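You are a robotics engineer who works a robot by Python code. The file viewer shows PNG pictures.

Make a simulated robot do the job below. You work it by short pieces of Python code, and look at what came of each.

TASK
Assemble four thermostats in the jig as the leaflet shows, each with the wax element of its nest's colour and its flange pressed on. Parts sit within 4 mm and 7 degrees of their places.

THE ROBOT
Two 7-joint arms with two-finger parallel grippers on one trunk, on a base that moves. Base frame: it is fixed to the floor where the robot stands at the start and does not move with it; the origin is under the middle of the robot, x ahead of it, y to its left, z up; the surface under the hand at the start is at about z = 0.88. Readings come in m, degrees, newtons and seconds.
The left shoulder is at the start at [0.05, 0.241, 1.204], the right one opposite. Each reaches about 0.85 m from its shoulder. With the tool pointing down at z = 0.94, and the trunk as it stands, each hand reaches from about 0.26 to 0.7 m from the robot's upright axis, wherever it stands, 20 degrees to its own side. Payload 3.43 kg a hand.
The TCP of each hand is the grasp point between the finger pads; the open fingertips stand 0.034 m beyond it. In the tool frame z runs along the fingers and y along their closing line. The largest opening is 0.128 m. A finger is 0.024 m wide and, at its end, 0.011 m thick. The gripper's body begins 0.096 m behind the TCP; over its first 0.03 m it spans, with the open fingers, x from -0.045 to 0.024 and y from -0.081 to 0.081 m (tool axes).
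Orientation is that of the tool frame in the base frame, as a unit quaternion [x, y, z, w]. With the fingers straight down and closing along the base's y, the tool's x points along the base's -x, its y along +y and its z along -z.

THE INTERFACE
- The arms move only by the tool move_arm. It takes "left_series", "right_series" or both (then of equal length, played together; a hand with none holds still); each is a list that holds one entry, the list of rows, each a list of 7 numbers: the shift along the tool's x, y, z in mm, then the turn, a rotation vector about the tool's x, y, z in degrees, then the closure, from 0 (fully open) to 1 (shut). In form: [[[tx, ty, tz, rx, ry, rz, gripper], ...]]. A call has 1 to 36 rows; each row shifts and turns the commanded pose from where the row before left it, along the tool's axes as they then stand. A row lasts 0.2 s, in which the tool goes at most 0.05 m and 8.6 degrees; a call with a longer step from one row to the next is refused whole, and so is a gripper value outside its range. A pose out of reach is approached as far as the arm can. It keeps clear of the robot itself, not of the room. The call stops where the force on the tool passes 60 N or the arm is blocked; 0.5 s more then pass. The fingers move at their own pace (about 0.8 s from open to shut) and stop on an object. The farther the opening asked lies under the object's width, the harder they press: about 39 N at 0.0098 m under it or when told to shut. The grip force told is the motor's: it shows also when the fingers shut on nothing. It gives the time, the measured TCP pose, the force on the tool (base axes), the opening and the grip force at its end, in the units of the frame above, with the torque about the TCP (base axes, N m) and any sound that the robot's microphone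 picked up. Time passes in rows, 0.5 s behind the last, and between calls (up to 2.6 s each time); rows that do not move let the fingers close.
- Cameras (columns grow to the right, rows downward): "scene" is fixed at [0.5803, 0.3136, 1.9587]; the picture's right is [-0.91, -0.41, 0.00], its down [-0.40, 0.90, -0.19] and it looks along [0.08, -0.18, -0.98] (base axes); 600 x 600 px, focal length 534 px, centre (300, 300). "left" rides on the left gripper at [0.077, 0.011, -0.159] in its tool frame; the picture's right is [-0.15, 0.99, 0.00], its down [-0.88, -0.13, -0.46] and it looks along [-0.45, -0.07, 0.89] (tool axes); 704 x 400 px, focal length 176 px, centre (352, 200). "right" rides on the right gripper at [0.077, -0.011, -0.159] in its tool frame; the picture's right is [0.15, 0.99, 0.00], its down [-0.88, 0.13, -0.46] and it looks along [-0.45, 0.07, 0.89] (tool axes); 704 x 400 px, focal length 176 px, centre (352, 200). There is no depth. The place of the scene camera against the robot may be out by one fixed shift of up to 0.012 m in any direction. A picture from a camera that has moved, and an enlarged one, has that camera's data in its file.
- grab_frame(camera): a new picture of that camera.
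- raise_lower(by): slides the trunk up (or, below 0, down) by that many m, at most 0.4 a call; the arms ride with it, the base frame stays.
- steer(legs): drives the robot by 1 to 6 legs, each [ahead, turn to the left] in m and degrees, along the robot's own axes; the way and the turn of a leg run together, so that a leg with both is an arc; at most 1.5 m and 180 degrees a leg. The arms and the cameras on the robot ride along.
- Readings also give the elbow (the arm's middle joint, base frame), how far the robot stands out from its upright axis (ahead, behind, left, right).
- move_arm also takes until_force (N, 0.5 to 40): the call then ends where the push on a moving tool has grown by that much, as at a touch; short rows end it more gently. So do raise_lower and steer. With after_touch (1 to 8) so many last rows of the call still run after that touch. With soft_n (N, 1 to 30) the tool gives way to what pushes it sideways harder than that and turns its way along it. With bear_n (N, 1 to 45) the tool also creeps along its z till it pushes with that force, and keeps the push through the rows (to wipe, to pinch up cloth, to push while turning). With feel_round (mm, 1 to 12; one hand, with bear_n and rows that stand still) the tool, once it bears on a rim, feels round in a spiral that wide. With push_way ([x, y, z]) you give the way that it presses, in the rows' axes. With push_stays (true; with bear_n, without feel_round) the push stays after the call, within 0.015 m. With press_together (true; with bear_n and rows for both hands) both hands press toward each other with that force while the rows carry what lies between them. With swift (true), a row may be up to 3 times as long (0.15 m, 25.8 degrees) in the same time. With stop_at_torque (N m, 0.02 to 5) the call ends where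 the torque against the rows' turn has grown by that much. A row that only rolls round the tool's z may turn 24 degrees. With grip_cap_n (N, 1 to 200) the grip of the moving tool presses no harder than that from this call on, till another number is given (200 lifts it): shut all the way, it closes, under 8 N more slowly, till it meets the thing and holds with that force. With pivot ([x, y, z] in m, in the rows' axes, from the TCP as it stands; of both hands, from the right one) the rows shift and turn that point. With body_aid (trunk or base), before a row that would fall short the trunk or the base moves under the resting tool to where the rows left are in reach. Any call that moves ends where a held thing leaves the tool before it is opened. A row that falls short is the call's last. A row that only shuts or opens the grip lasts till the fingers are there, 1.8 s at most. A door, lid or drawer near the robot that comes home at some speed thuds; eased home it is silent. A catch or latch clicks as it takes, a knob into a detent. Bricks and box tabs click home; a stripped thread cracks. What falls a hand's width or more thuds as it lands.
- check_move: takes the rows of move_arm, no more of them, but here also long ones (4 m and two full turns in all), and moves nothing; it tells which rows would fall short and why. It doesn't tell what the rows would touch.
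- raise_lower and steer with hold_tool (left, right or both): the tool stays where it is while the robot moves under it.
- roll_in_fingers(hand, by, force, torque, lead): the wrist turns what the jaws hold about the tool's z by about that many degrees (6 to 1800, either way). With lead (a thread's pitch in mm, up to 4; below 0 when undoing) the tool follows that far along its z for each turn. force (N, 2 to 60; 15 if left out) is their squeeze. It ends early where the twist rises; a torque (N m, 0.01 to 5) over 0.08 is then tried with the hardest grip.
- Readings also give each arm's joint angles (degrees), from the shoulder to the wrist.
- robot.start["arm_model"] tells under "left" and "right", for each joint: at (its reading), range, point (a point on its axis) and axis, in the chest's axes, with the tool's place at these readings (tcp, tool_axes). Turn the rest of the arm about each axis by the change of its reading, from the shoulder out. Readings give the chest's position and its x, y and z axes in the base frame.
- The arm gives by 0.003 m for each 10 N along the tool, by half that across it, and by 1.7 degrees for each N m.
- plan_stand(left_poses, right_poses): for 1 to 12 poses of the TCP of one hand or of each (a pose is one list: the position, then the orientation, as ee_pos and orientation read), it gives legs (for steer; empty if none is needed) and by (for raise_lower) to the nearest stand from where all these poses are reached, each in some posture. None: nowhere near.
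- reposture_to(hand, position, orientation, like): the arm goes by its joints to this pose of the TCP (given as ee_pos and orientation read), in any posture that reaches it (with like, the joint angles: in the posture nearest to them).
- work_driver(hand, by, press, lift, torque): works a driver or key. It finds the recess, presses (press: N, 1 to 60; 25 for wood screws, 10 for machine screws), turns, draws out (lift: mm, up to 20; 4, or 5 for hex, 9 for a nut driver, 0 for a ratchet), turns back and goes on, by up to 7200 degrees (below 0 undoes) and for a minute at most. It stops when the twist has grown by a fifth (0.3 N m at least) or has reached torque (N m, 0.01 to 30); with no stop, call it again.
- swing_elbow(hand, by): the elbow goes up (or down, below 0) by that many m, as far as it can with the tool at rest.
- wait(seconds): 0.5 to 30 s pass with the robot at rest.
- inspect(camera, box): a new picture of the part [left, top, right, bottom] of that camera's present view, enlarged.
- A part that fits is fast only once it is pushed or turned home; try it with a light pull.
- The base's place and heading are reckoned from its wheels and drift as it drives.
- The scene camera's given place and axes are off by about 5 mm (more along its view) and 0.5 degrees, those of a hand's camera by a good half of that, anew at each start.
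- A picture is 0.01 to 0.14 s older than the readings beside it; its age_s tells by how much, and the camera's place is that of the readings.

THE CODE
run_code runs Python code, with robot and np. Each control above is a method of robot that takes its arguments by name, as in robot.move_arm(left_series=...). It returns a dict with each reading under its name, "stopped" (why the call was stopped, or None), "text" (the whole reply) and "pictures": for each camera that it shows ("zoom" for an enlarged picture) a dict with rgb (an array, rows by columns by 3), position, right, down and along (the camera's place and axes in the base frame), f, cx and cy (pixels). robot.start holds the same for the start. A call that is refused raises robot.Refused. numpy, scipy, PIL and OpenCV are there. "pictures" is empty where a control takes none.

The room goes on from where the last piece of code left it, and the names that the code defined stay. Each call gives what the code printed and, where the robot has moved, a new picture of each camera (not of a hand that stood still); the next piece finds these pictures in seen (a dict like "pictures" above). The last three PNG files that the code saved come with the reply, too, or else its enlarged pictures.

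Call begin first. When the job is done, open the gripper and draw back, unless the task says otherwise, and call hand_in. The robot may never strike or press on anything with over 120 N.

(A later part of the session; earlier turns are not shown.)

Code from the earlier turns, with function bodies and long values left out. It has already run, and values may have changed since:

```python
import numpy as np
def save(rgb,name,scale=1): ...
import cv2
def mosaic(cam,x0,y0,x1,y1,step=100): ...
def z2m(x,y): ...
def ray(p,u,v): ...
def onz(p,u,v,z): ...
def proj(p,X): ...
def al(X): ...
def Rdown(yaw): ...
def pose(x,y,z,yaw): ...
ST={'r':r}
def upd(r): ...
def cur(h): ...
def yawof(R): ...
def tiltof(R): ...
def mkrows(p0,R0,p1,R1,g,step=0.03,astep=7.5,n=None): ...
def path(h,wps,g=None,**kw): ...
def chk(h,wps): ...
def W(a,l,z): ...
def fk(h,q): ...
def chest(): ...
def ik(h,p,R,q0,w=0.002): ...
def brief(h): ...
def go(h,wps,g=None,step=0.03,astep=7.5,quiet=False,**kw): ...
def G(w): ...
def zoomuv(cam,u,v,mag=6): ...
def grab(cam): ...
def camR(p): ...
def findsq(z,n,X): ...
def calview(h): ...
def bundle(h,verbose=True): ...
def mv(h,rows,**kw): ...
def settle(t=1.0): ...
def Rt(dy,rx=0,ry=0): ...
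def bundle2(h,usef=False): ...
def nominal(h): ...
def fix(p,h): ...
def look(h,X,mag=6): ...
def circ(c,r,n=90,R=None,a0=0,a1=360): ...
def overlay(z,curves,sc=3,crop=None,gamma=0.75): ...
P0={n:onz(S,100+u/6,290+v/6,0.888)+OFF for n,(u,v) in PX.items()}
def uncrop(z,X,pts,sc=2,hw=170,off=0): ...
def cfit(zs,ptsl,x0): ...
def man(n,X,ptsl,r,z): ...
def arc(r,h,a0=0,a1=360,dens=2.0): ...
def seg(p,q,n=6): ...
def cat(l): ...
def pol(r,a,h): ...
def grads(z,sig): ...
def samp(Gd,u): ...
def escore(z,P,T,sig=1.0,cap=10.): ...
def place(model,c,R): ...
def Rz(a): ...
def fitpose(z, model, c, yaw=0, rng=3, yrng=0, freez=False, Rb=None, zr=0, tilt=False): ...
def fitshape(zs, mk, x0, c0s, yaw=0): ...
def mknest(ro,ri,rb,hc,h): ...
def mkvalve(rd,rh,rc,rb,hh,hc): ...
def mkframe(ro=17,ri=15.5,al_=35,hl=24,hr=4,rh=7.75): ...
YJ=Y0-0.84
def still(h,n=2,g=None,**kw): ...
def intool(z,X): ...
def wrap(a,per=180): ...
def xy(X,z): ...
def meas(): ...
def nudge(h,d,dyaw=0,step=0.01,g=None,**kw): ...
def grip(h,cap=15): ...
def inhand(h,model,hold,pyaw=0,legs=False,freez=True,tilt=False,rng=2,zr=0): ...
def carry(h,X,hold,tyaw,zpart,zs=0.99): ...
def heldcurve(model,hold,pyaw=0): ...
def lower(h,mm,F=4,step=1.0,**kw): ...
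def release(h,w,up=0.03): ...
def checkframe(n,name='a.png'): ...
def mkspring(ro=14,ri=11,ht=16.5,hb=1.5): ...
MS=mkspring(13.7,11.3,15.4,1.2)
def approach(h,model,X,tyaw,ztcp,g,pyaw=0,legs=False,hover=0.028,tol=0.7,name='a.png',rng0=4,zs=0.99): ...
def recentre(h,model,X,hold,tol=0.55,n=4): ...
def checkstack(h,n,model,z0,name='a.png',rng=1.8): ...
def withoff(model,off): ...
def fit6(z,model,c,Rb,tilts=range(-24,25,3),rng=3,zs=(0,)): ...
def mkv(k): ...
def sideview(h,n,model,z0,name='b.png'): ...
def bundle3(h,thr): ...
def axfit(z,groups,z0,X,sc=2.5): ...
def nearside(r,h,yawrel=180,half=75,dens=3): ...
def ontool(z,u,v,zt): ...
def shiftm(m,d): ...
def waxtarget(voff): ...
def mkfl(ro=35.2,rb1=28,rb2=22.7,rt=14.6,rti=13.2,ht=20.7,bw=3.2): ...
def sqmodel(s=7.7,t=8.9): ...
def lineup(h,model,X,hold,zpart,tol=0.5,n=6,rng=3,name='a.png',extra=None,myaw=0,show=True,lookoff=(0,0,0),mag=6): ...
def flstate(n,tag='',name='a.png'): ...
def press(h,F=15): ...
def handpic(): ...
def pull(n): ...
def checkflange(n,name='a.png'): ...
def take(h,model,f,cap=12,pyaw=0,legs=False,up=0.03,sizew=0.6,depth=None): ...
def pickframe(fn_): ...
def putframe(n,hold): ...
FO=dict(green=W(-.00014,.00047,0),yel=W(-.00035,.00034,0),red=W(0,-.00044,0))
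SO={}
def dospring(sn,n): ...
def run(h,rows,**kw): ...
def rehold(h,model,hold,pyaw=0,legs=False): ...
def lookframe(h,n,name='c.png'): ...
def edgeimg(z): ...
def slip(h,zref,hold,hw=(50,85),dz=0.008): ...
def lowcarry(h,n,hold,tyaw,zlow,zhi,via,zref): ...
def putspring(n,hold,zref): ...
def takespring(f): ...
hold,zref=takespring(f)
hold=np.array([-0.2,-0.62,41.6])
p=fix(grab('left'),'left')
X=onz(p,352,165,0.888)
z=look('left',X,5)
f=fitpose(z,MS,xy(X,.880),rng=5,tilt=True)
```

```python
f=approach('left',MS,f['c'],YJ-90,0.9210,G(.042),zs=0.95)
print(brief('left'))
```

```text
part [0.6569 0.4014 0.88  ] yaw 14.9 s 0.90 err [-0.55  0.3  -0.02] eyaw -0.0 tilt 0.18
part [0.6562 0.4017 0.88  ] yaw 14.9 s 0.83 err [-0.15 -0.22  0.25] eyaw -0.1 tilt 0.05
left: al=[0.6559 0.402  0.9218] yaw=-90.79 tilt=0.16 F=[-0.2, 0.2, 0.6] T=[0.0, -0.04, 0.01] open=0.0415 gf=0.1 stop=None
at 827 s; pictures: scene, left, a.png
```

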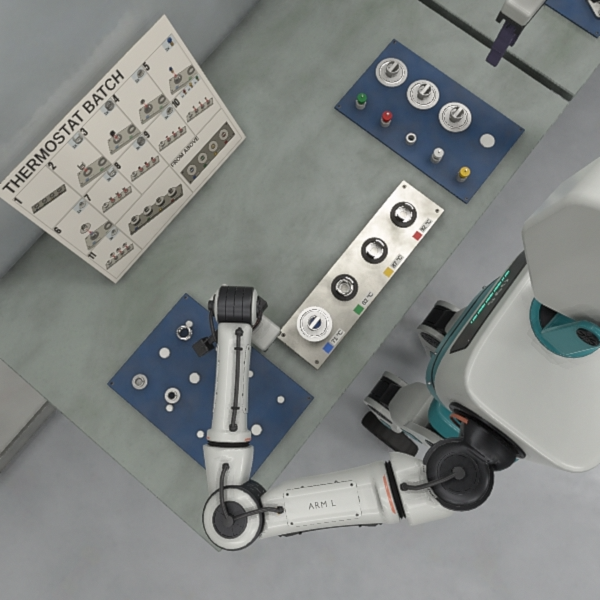

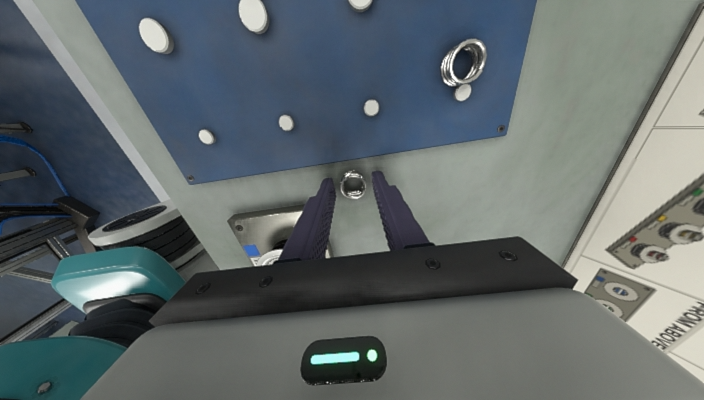

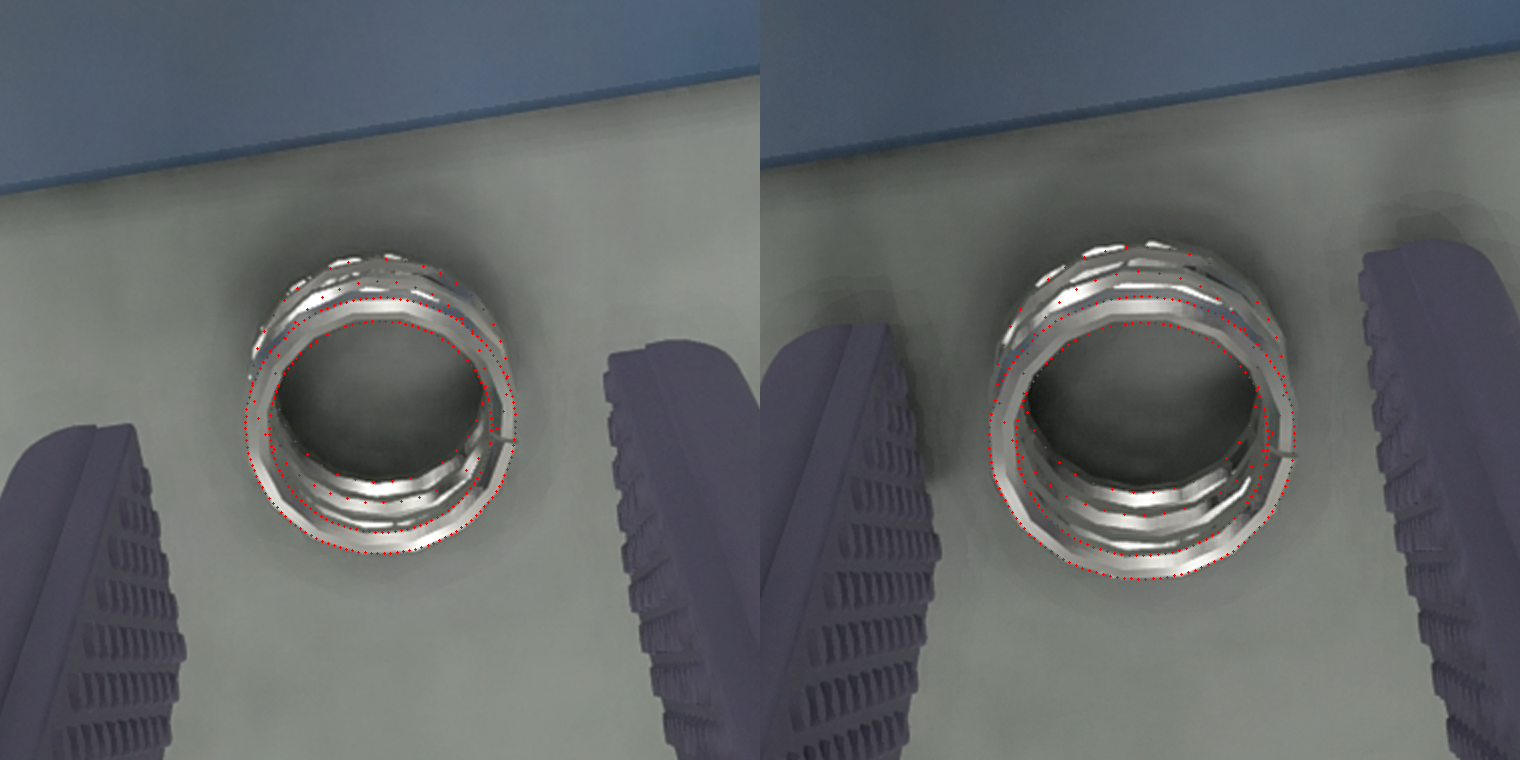

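```python
def slip2(h,zref,hold,hw=(50,85),dz=0.008):
    z=look(h,cur(h)[0]+cur(h)[1].apply(hold/1000))
    us=[proj(k,k['toolp']+k['toolR'].apply(hold/1000-[0,0,dz])) for k in (zref,z)]
    A=cv2.getRectSubPix(edgeimg(zref),(2*hw[0],2*hw[1]),tuple(us[0])); B=cv2.getRectSubPix(edgeimg(z),(2*hw[0]+24,2*hw[1]+24),tuple(us[1]))
    m=cv2.matchTemplate(B,A,cv2.TM_CCOEFF_NORMED); i,j=np.unravel_index(m.argmax(),m.shape)
    sp=lambda a,b,c:0.5*(a-c)/(a-2*b+c)
    di=sp(*m[i-1:i+2,j]) if 0<i<24 else 0; dj=sp(*m[i,j-1:j+2]) if 0<j<24 else 0
    print('slip px %.2f %.2f match %.2f'%(j-12+dj,i-12+di,m.max()),'open',ST['r'][h+'_opening'],'gf',ST['r'][h+'_grasp_force'],al(cur(h)[0]))
    return np.array([j-12+dj,i-12+di]),z
hold=intool(f['z'],f['c']); hold[1]=-.55; d2=(cur('left')[0][2]-.880)*1000; print(hold,d2); hold[2]=(hold[2]+d2)/2
grip('left',9)
nudge('left',[0,0,0.006],step=0.003); settle(0.8); print(brief('left'))
fh=inhand('left',MS,hold,0,False,False); hold=fh['hold']; zref=fh['z']
R1=Rdown(YJ+.3-90); hv=R1.apply(hold/1000); ims=[overlay(zref,[],2,(fh['c'],130))]
for l in (0.37,0.33,0.28):
    go('left',[(W(0.662,l,0.886)-hv,R1)],quiet=True,step=0.012); settle(0.6)
    d,z=slip2('left',zref,hold); ims.append(overlay(z,[],2,(z['toolp']+z['toolR'].apply(hold/1000),130)))
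    if np.abs(d).max()>2: break
save(np.vstack([np.hstack(ims[:2]),np.hstack((ims+ims)[2:4])]),'a.png')
```

```text
[-0.2354 -0.55   40.7468] 41.79999999999995
left: al=[0.656  0.4019 0.9221] yaw=-90.79 tilt=0.16 F=[0.3, 0.1, 0.1] T=[0.01, 0.03, 0.01] open=0.0278 gf=10.6 stop=None | left joints allow a turn about the tool's z of: [130.0, -210.0]
left: al=[0.6561 0.4016 0.9273] yaw=-90.79 tilt=0.16 F=[0.0, -0.1, -0.2] T=[0.05, -0.02, 0.0] open=0.0278 gf=10.0 stop=None
in hand [-0.24 -0.58 41.27] yaw 0.0 tilt [0. 0.] s 0.78
slip px 0.01 0.07 match 0.97 open 0.0278 gf 10.3 [0.663  0.3719 0.9271]
slip px 0.03 0.06 match 0.91 open 0.0278 gf 10.0 [0.663  0.33   0.9267]
slip px 0.01 0.04 match 0.90 open 0.0278 gf 10.6 [0.6616 0.2798 0.9269]
at 837 s; pictures: scene, left, a.png
```

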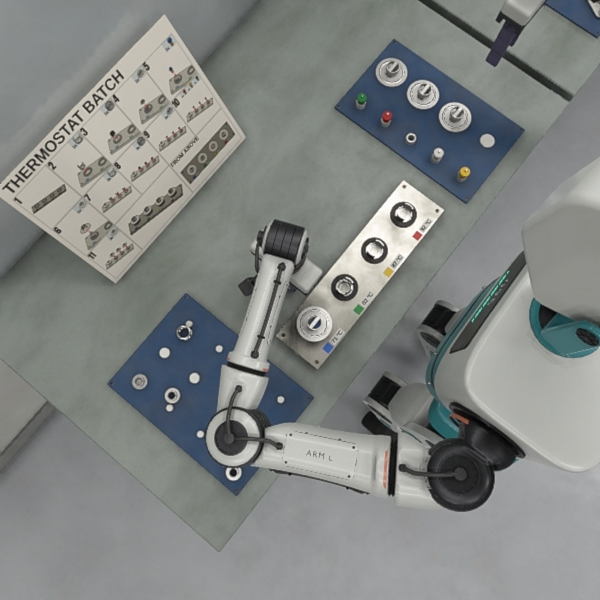

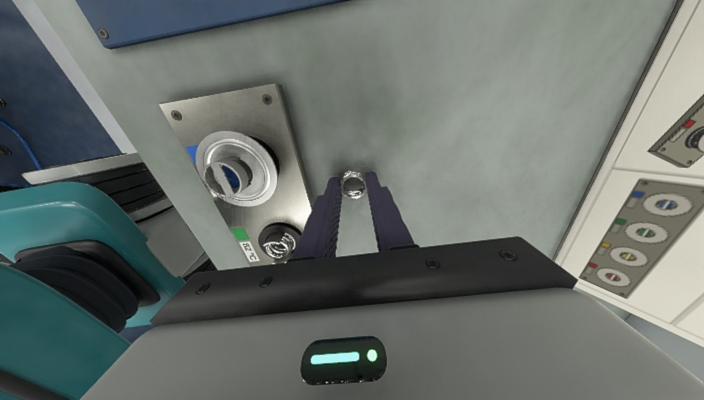

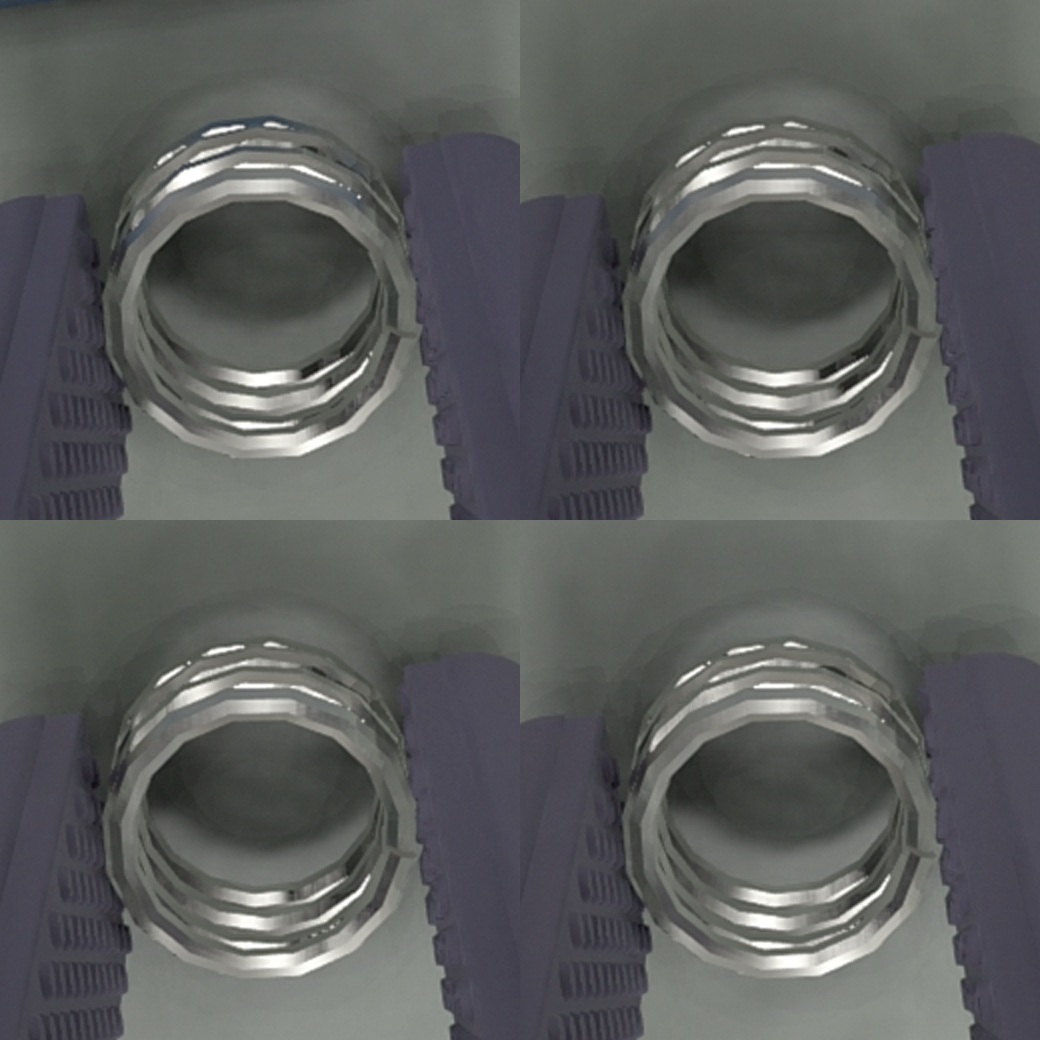

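```python
for l in (0.20,0.1195):
    go('left',[(W(0.658,l,0.886)-hv,R1)],quiet=True,step=0.012); settle(0.6)
    d,z=slip2('left',zref,hold); assert np.abs(d).max()<1
go('left',[(W(0.655,0.1195,0.931)-hv,R1)],quiet=True,step=0.008); settle(0.6)
d,z=slip2('left',zref,hold); assert np.abs(d).max()<1
print(hold)
```

```text
slip px -0.07 -0.05 match 0.87 open 0.0278 gf 10.9 [0.6575 0.2003 0.9277]
slip px -0.03 -0.03 match 0.85 open 0.0278 gf 9.8 [0.6607 0.1199 0.9281]
slip px -0.07 -0.06 match 0.80 open 0.0278 gf 10.4 [0.6554 0.119  0.9721]
[-0.2426 -0.5774 41.2734]
at 844 s; pictures: scene, left, 1787_zoom.png, 1791_zoom.png, 1795_zoom.png
```

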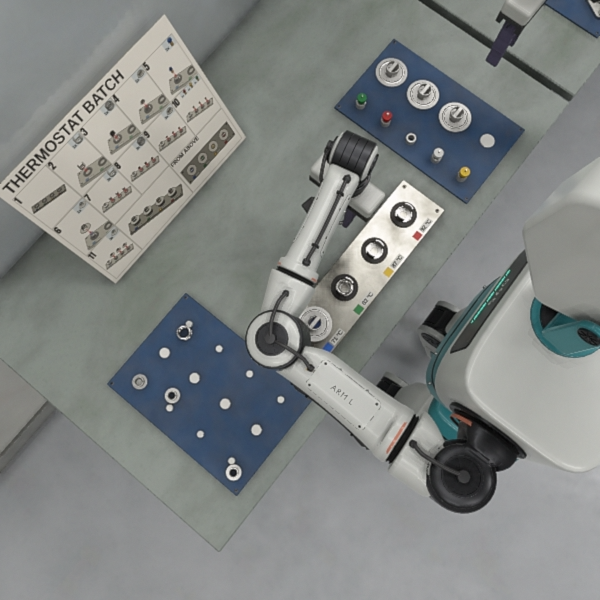

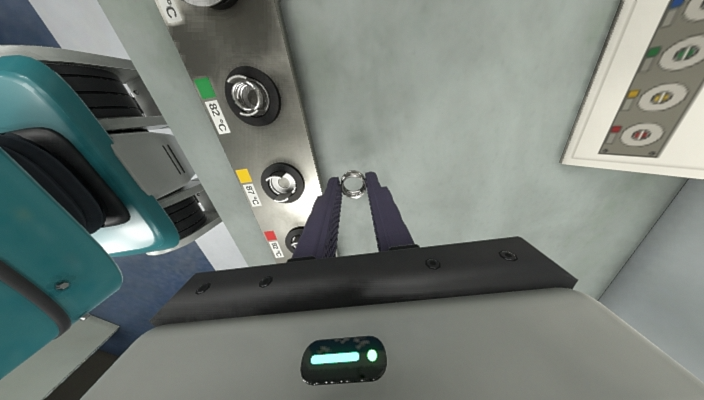

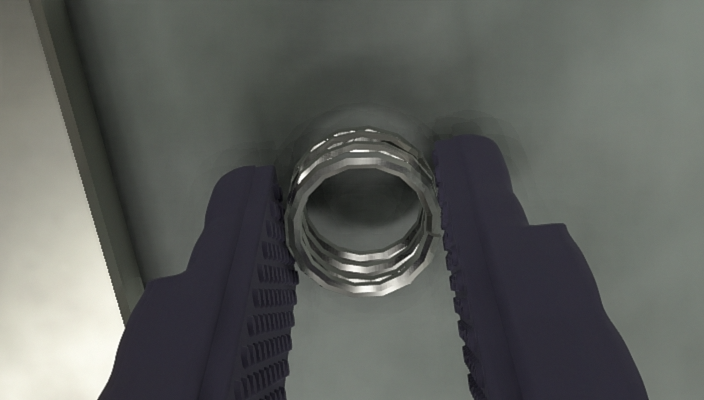

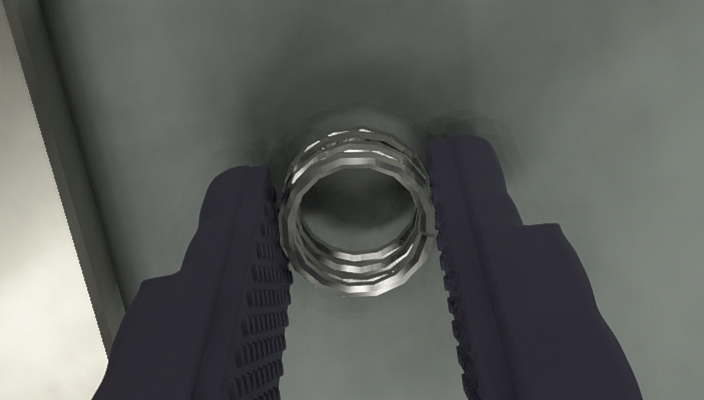

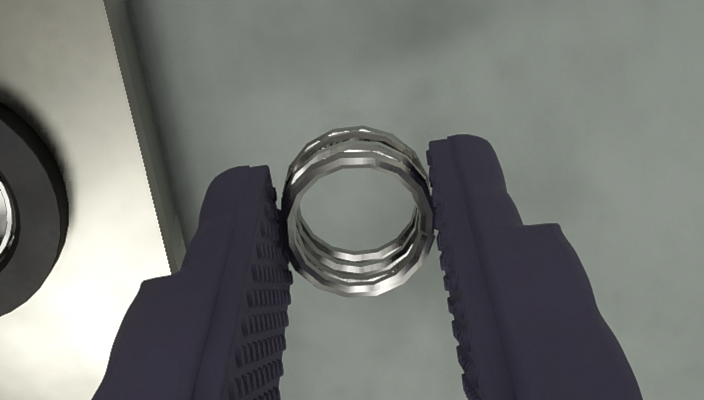

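```python
putspring('yel',hold,zref)
```

```text
yel frame off [0.07 0.46 0.  ] yaw off -0.3 s 1.54
slip px 0 0 match 0.67 open 0.0278
target [0.5614 0.1196 0.904 ] s 0.67 err [ 0.32  0.2  -5.76] yaw -90.80 tilt 0.48 [0.1, 0.1, -0.8]
target [0.5622 0.121  0.904 ] s 0.63 err [ 0.08  0.14 -0.37] yaw -90.83 tilt 0.42 [0.1, -0.1, 0.1]
left: al=[0.5619 0.1206 0.947 ] yaw=-90.79 tilt=0.47 F=[-0.3, 0.2, 0.2] T=[0.0, 0.03, 0.02] open=0.0278 gf=10.6 stop=None | left joints allow a turn about the tool's z of: [170.0, -170.0]
  then [0.5617 0.1206 0.9472] [0.1, 0.6, -0.7]
slip px 0 0 match 0.46 open 0.0278
0.9059304119973652
target [0.5622 0.1197 0.904 ] s 0.52 err [ 0.13 -0.63 -2.51] yaw -90.86 tilt 0.43 [0.2, 0.0, 0.8]
target [0.5619 0.12   0.904 ] s 0.60 err [-0.23 -0.31  0.16] yaw -90.86 tilt 0.47 [0.7, 0.5, 0.6]
left: al=[0.5614 0.1205 0.9382] yaw=-90.79 tilt=0.47 F=[-0.5, -0.5, 0.5] T=[-0.04, -0.02, 0.0] open=0.0278 gf=10.6 stop=stopped in row 14 (left hand): the force on the tool changed by as much as was asked; the commanded pose now lies on the row's line, as far along as the tool got | left joints allow a turn about the tool's z of: [170.0, -170.0] / stopped in row 14 (left hand): the force on the tool changed by as much as was asked; the commanded pose now lies on the row's line, as far along as the tool got
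  then [0.5614 0.1204 0.9382] [-0.2, 0.5, -0.1]
slip px 0 0 match 0.43 open 0.0278
base z 0.8976436208319065 [-0.3201 -1.8981 -5.6393]
left: al=[0.5616 0.1207 0.9382] yaw=-90.79 tilt=0.46 F=[-0.2, 0.4, -0.3] T=[0.01, 0.01, 0.0] open=0.0399 gf=0.1 stop=None | left joints allow a turn about the tool's z of: [170.0, -170.0]
nest [0.561  0.1192 0.904 ] frame off [0.34 0.76] yaw off 0.1 part off [1.36 1.53] s 0.96
at 865 s; pictures: scene, left, c.png, b.png, a.png
```

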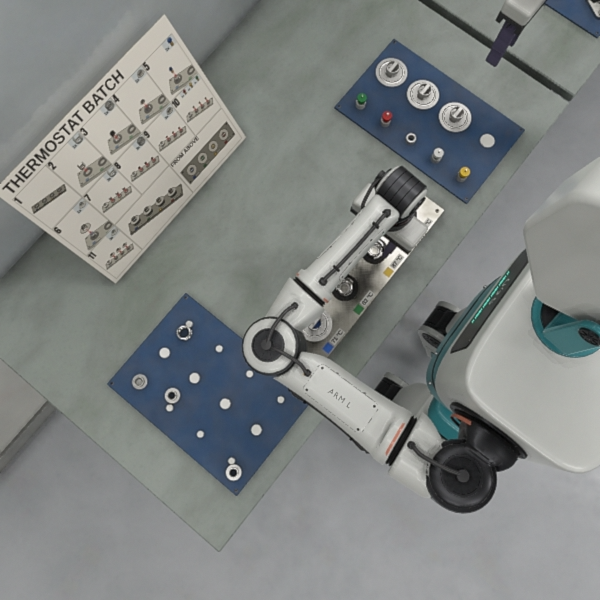

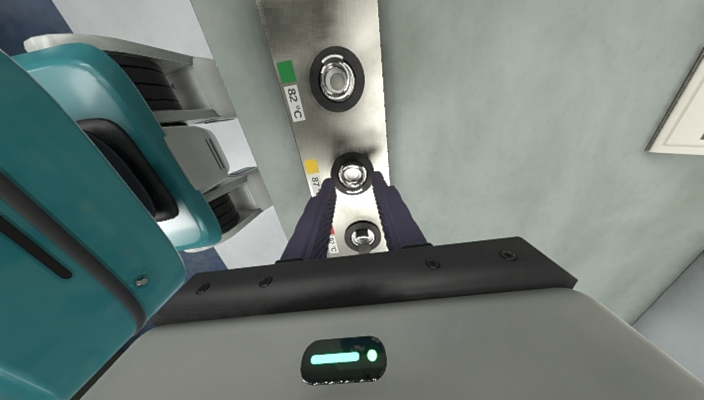

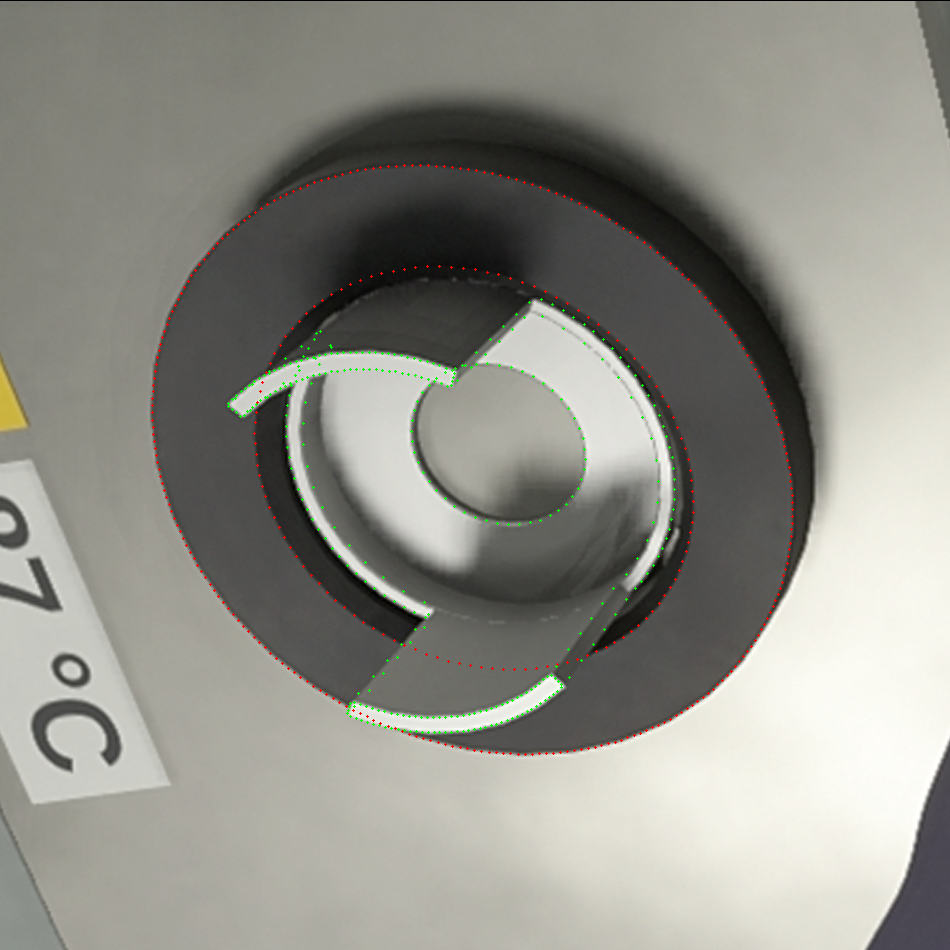

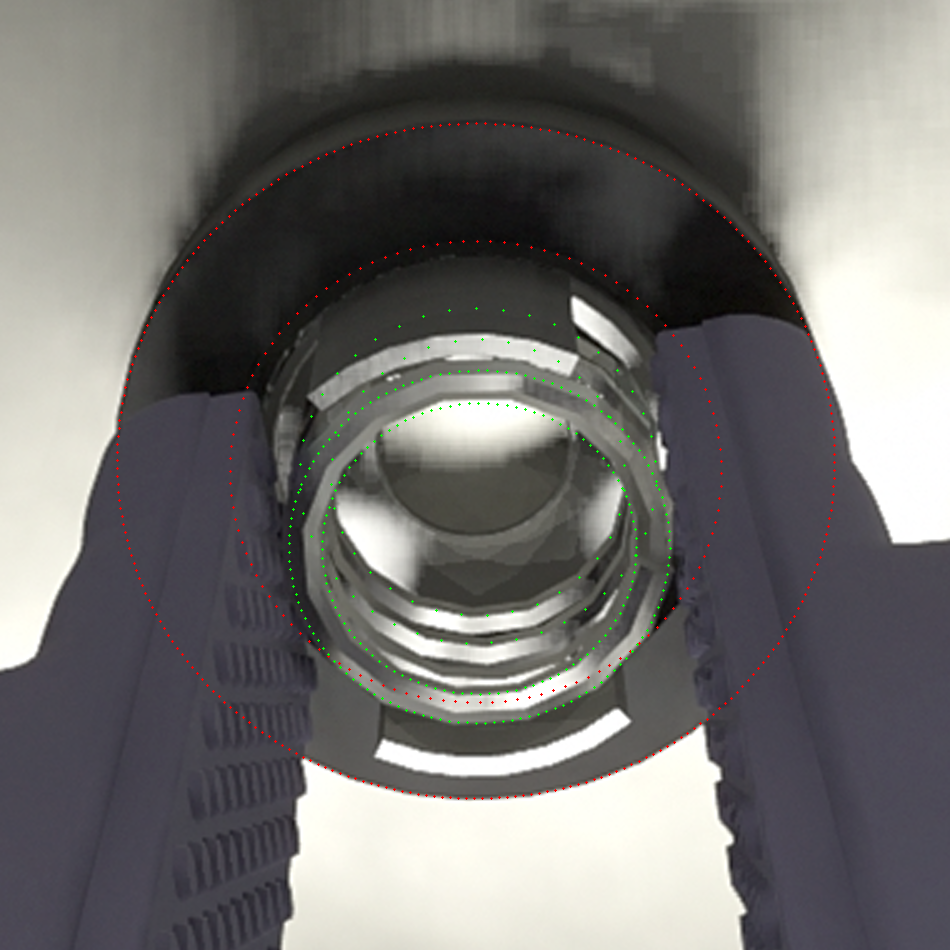

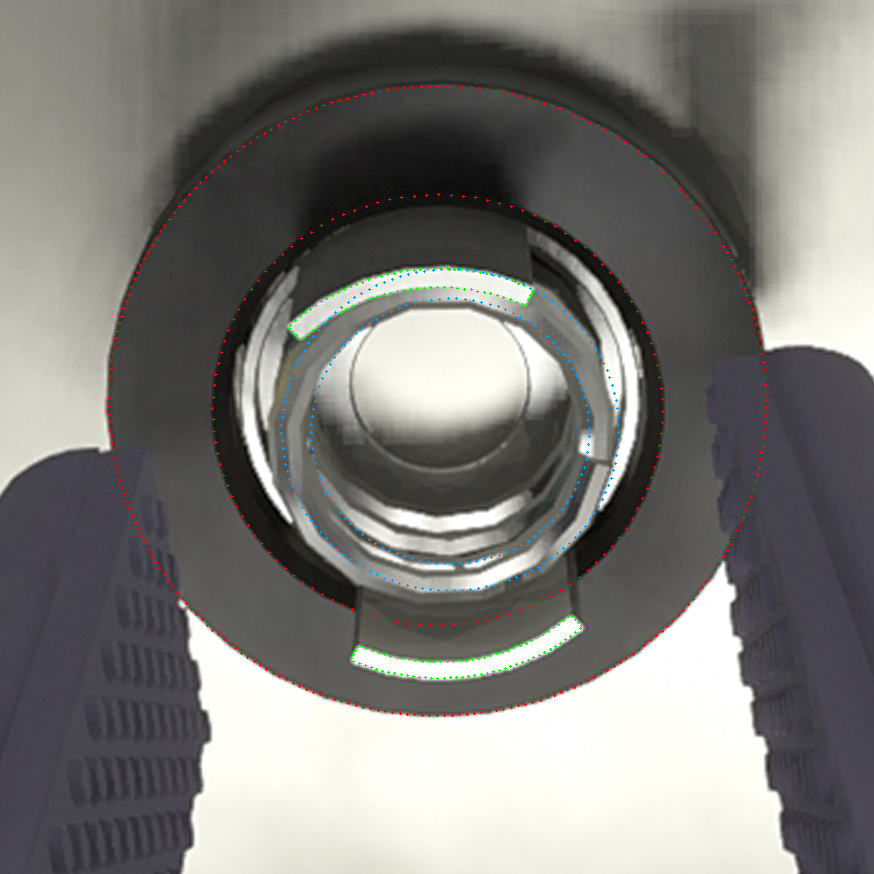

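```python
SO['yel']=W(.0006,.0006,0); print(al(FO['yel'])*1000)
f=approach('left',MS,xy(P0['s1'],.886),YJ-90,0.9270,G(.042),zs=1.02)
print(brief('left'))
```

```text
[0.3445 0.7563 0.    ]
part [0.7586 0.4915 0.886 ] yaw 14.9 s 1.06 err [-0.4  -2.44 -1.33] eyaw -0.4 tilt 0.22
part [0.7585 0.4921 0.886 ] yaw 14.9 s 1.07 err [-0.04 -0.26  0.53] eyaw -0.4 tilt 0.28
part [0.758 0.491 0.886] yaw 14.9 s 1.02 err [-0.22 -0.26 -0.72] eyaw -0.4 tilt 0.22
left: al=[0.7595 0.4907 0.9272] yaw=-90.31 tilt=0.32 F=[-0.5, 0.3, -0.6] T=[0.01, -0.03, 0.0] open=0.0419 gf=0.1 stop=None
at 876 s; pictures: scene, left, a.png
```

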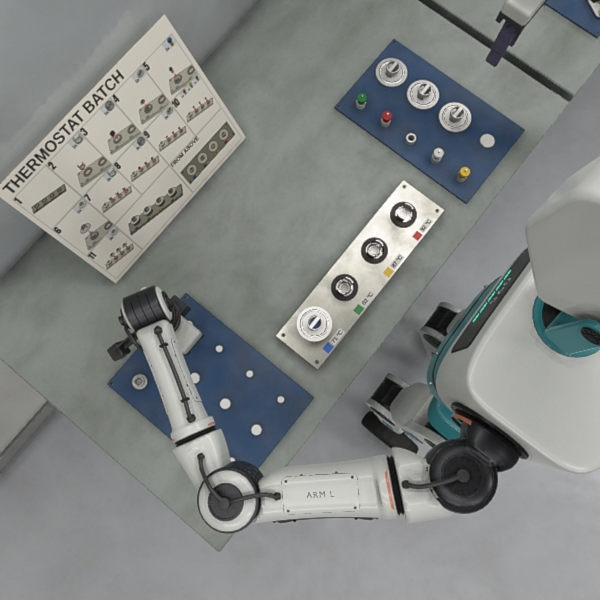

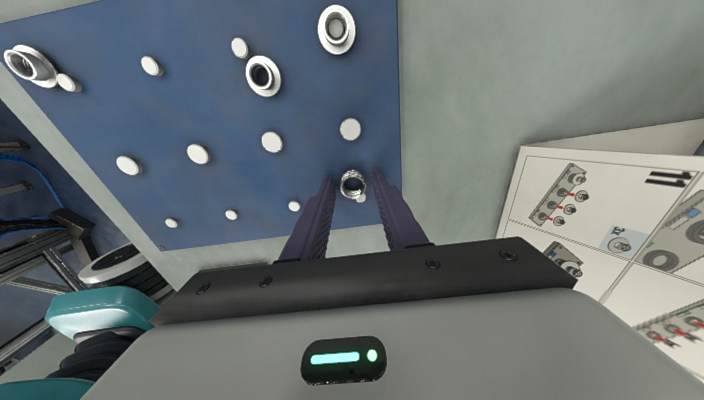

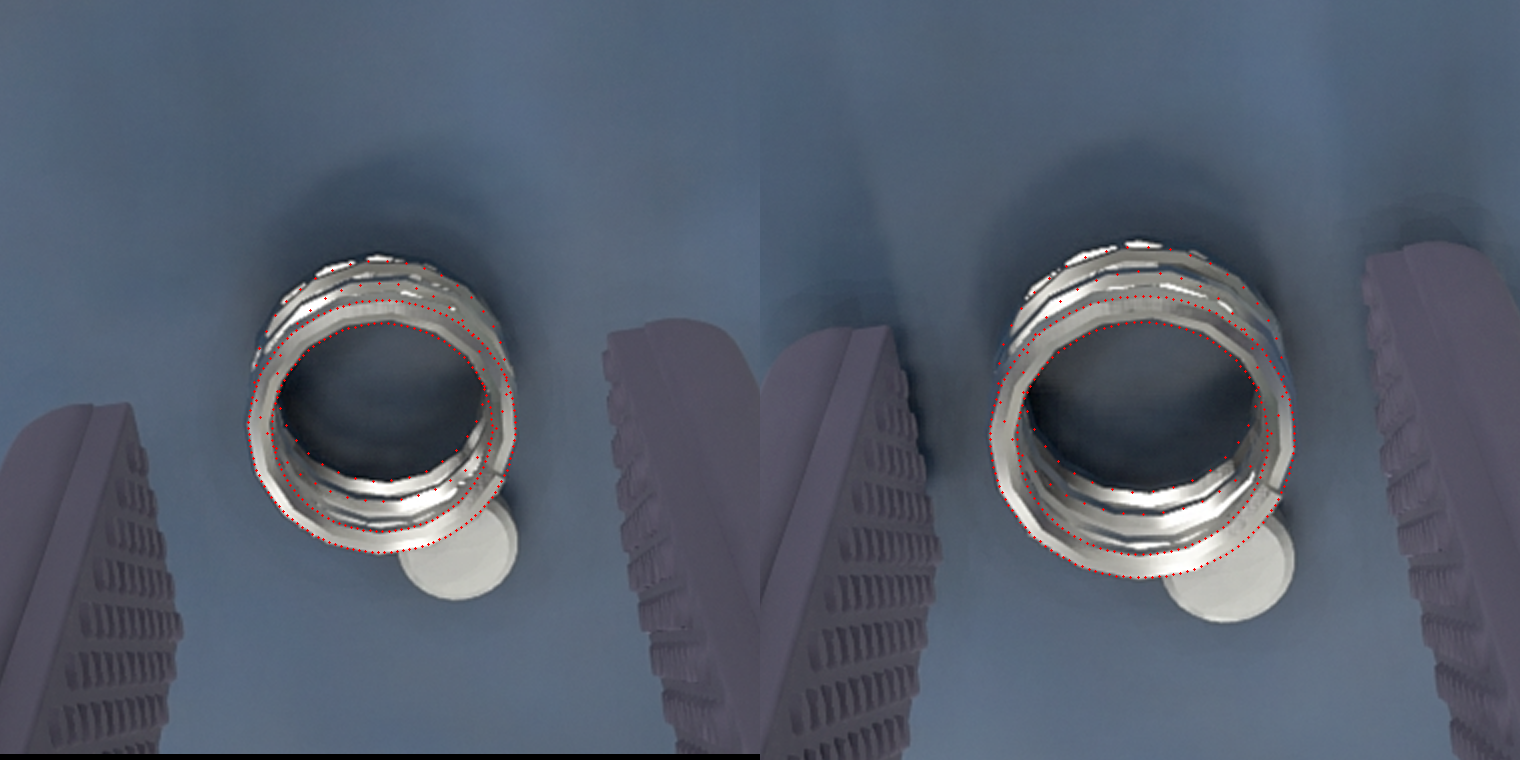

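```python
hold=intool(f['z'],f['c']); hold[1]=-.55; d2=(cur('left')[0][2]-.886)*1000; print(hold,d2); hold[2]=(hold[2]+d2)/2
grip('left',9)
r=nudge('left',[0,0,0.012],step=0.003,until_force=5); settle(0.8); print(brief('left'))
fh2=inhand('left',MS,hold,0,False,False,True)
fh=inhand('left',MS,hold,0,False,False); hold=fh['hold']; zref=fh['z']
save(overlay(fh['z'],[fh['P']],2.5,(fh['c'],170)),'b.png')
```

```text
[-0.2633 -0.55   41.7235] 41.20000000000002
left: al=[0.7595 0.4907 0.9272] yaw=-90.31 tilt=0.32 F=[0.6, -0.9, 0.0] T=[0.0, -0.04, 0.0] open=0.0268 gf=9.7 stop=None | left joints allow a turn about the tool's z of: [110.0, -230.0]
left: al=[0.7581 0.4911 0.9387] yaw=-90.31 tilt=0.32 F=[0.7, -0.9, -0.3] T=[-0.01, 0.02, 0.04] open=0.0268 gf=10.0 stop=None
in hand [-0.26 -0.55 41.46] yaw 0.0 tilt [ 1.2 -1.2] s 0.81
in hand [-0.14 -0.6  41.46] yaw 0.0 tilt [0. 0.] s 0.81
at 880 s; pictures: scene, left, b.png
```

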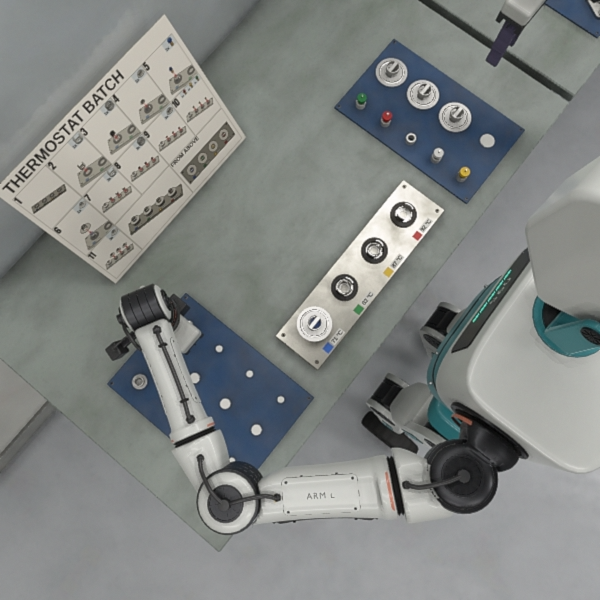

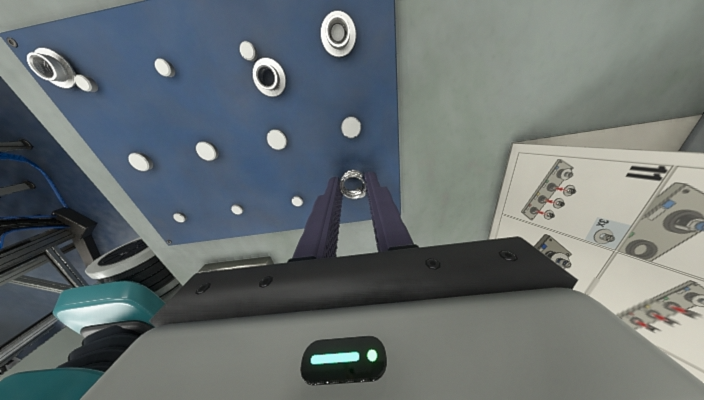

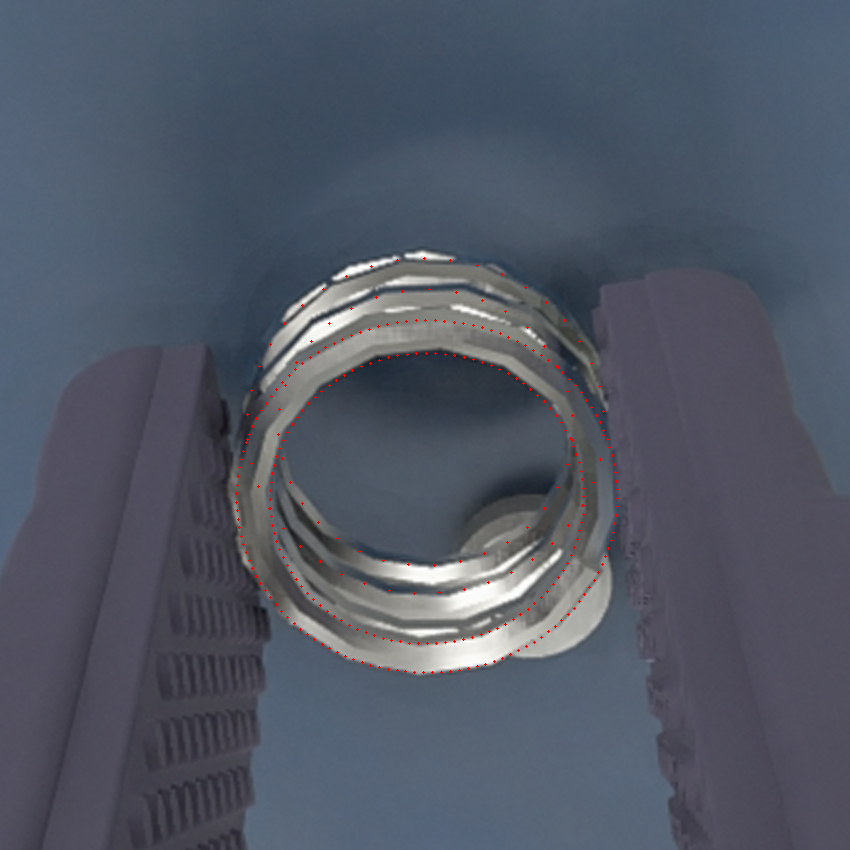

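```python
def skim(h,hold,zref,pts,tyaw,step=0.012,**kw):
    R1=Rdown(tyaw); hv=R1.apply(hold/1000)
    for a,l,zz in pts:
        go(h,[(W(a,l,zz)-hv,R1)],quiet=True,step=step); settle(0.6)
        d,z=slip2(h,zref,hold,**kw); assert np.abs(d).max()<1.2 and ST['r'][h+'_opening']>0.015
    return z
z=skim('left',hold,zref,[(0.745,0.49,0.900),(0.735,0.40,0.899),(0.72,0.37,0.886),(0.67,0.20,0.886),(0.657,0.0195,0.886),(0.655,0.0195,0.931)],YJ+.3-90)
save(overlay(z,[],2),'a.png')
```

```text
slip px -0.09 0.00 match 0.90 open 0.0268 gf 10.4 [0.743  0.4907 0.9412]
slip px 0.01 -0.02 match 0.84 open 0.0268 gf 10.0 [0.7373 0.4001 0.9402]
slip px 0.05 -0.04 match 0.85 open 0.0268 gf 9.7 [0.7211 0.3706 0.9279]
slip px -0.05 -0.04 match 0.77 open 0.0268 gf 10.1 [0.6723 0.1999 0.9282]
slip px -0.06 -0.05 match 0.76 open 0.0268 gf 10.4 [0.6534 0.0196 0.9254]
slip px 0.02 -0.06 match 0.75 open 0.0268 gf 10.1 [0.6581 0.0207 0.9732]
at 896 s; pictures: scene, left, a.png
```

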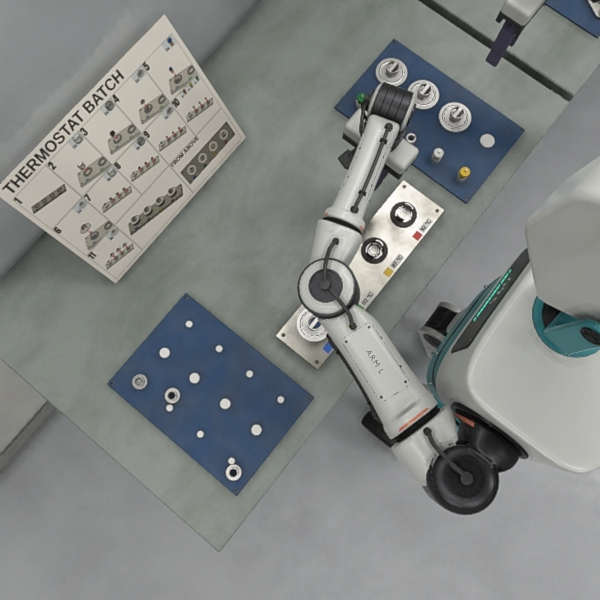

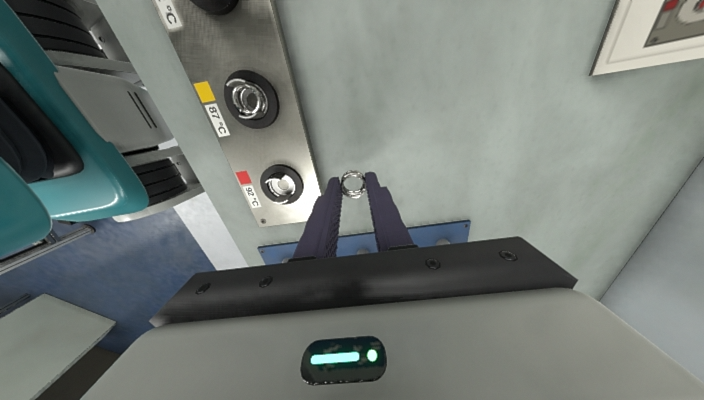

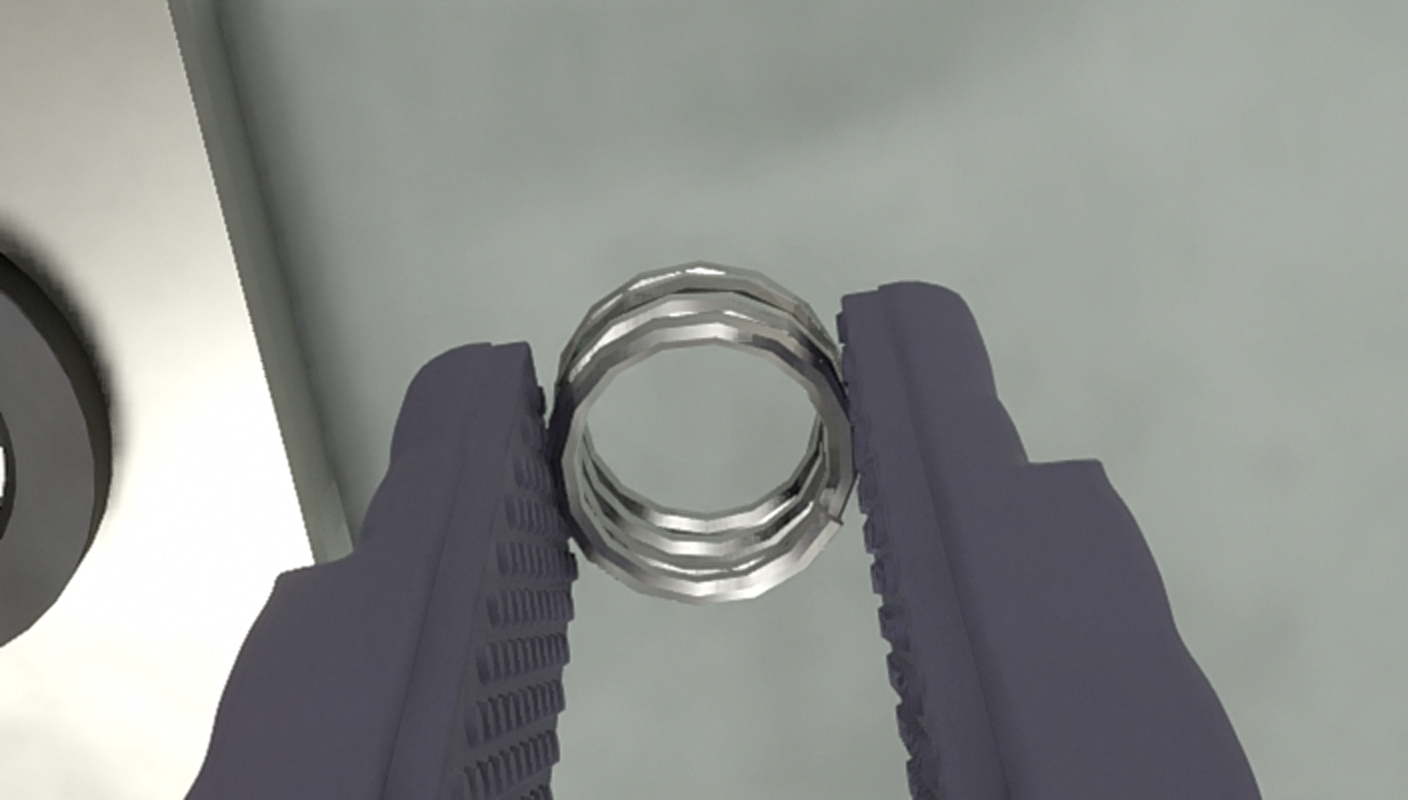

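```python
putspring('red',hold,zref)
```

```text
red frame off [ 0.38 -0.3   0.  ] yaw off -0.1 s 1.57
slip px 0 0 match 0.53 open 0.0268
target [0.5624 0.0194 0.904 ] s 0.57 err [-0.47  2.97 -7.99] yaw -90.30 tilt 0.09 [0.7, -0.4, 0.6]
target [0.5617 0.019  0.904 ] s 0.53 err [-1.18 -0.19  0.02] yaw -90.31 tilt 0.16 [0.0, -0.2, 0.0]
target [0.5616 0.019  0.904 ] s 0.51 err [-1.15 -0.17 -0.08] yaw -90.31 tilt 0.16 [0.2, 0.1, -0.1]
target [0.5605 0.0188 0.904 ] s 0.59 err [0.64 0.48 1.11] yaw -90.38 tilt 0.18 [0.1, 0.0, 0.3]
target [0.5606 0.0188 0.904 ] s 0.59 err [0.57 0.41 1.11] yaw -90.38 tilt 0.18 [-0.1, 0.3, 0.0]
target [0.5609 0.0204 0.904 ] s 0.59 err [ 1.11 -0.55 -0.15] yaw -90.40 tilt 0.18 [0.1, 0.0, 0.5]
target [0.5606 0.0193 0.904 ] s 0.53 err [-0.29 -0.36 -1.08] yaw -90.40 tilt 0.11 [0.7, -0.4, 0.0]
left: al=[0.5605 0.0193 0.9455] yaw=-90.37 tilt=0.11 F=[0.3, 0.1, -0.4] T=[-0.01, 0.0, -0.05] open=0.0268 gf=10.0 stop=None | left joints allow a turn about the tool's z of: [170.0, -170.0]
  then [0.5605 0.0193 0.9454] [-0.4, 0.1, 0.0]
slip px 0 0 match 0.33 open 0.0268
0.9039391088863313
target [0.5616 0.0182 0.904 ] s 0.64 err [-0.07 -0.1  -1.14] yaw -90.37 tilt 0.14 [-0.1, -0.5, -1.5]
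left: al=[0.5614 0.0204 0.9397] yaw=-90.37 tilt=0.11 F=[-0.1, -0.8, -1.2] T=[0.02, -0.02, -0.04] open=0.0268 gf=9.6 stop=stopped in row 14 (left hand): the force on the tool changed by as much as was asked; the commanded pose now lies on the row's line, as far along as the tool got | left joints allow a turn about the tool's z of: [170.0, -170.0] / stopped in row 14 (left hand): the force on the tool changed by as much as was asked; the commanded pose now lies on the row's line, as far along as the tool got
  then [0.5614 0.0204 0.9397] [-0.4, -0.2, -0.5]
slip px 0 0 match 0.25 open 0.0268
base z 0.8979920252301681 [-0.4257  0.9474 -6.2542]
left: al=[0.5612 0.0203 0.9398] yaw=-90.37 tilt=0.26 F=[-0.2, 0.2, 0.1] T=[-0.01, 0.01, -0.03] open=0.0399 gf=0.1 stop=None | left joints allow a turn about the tool's z of: [170.0, -170.0]
nest [0.5606 0.0191 0.904 ] frame off [0.25 0.06] yaw off -0.0 part off [-0.2  1.2] s 1.07
at 922 s; pictures: scene, left, c.png, b.png, a.png
```

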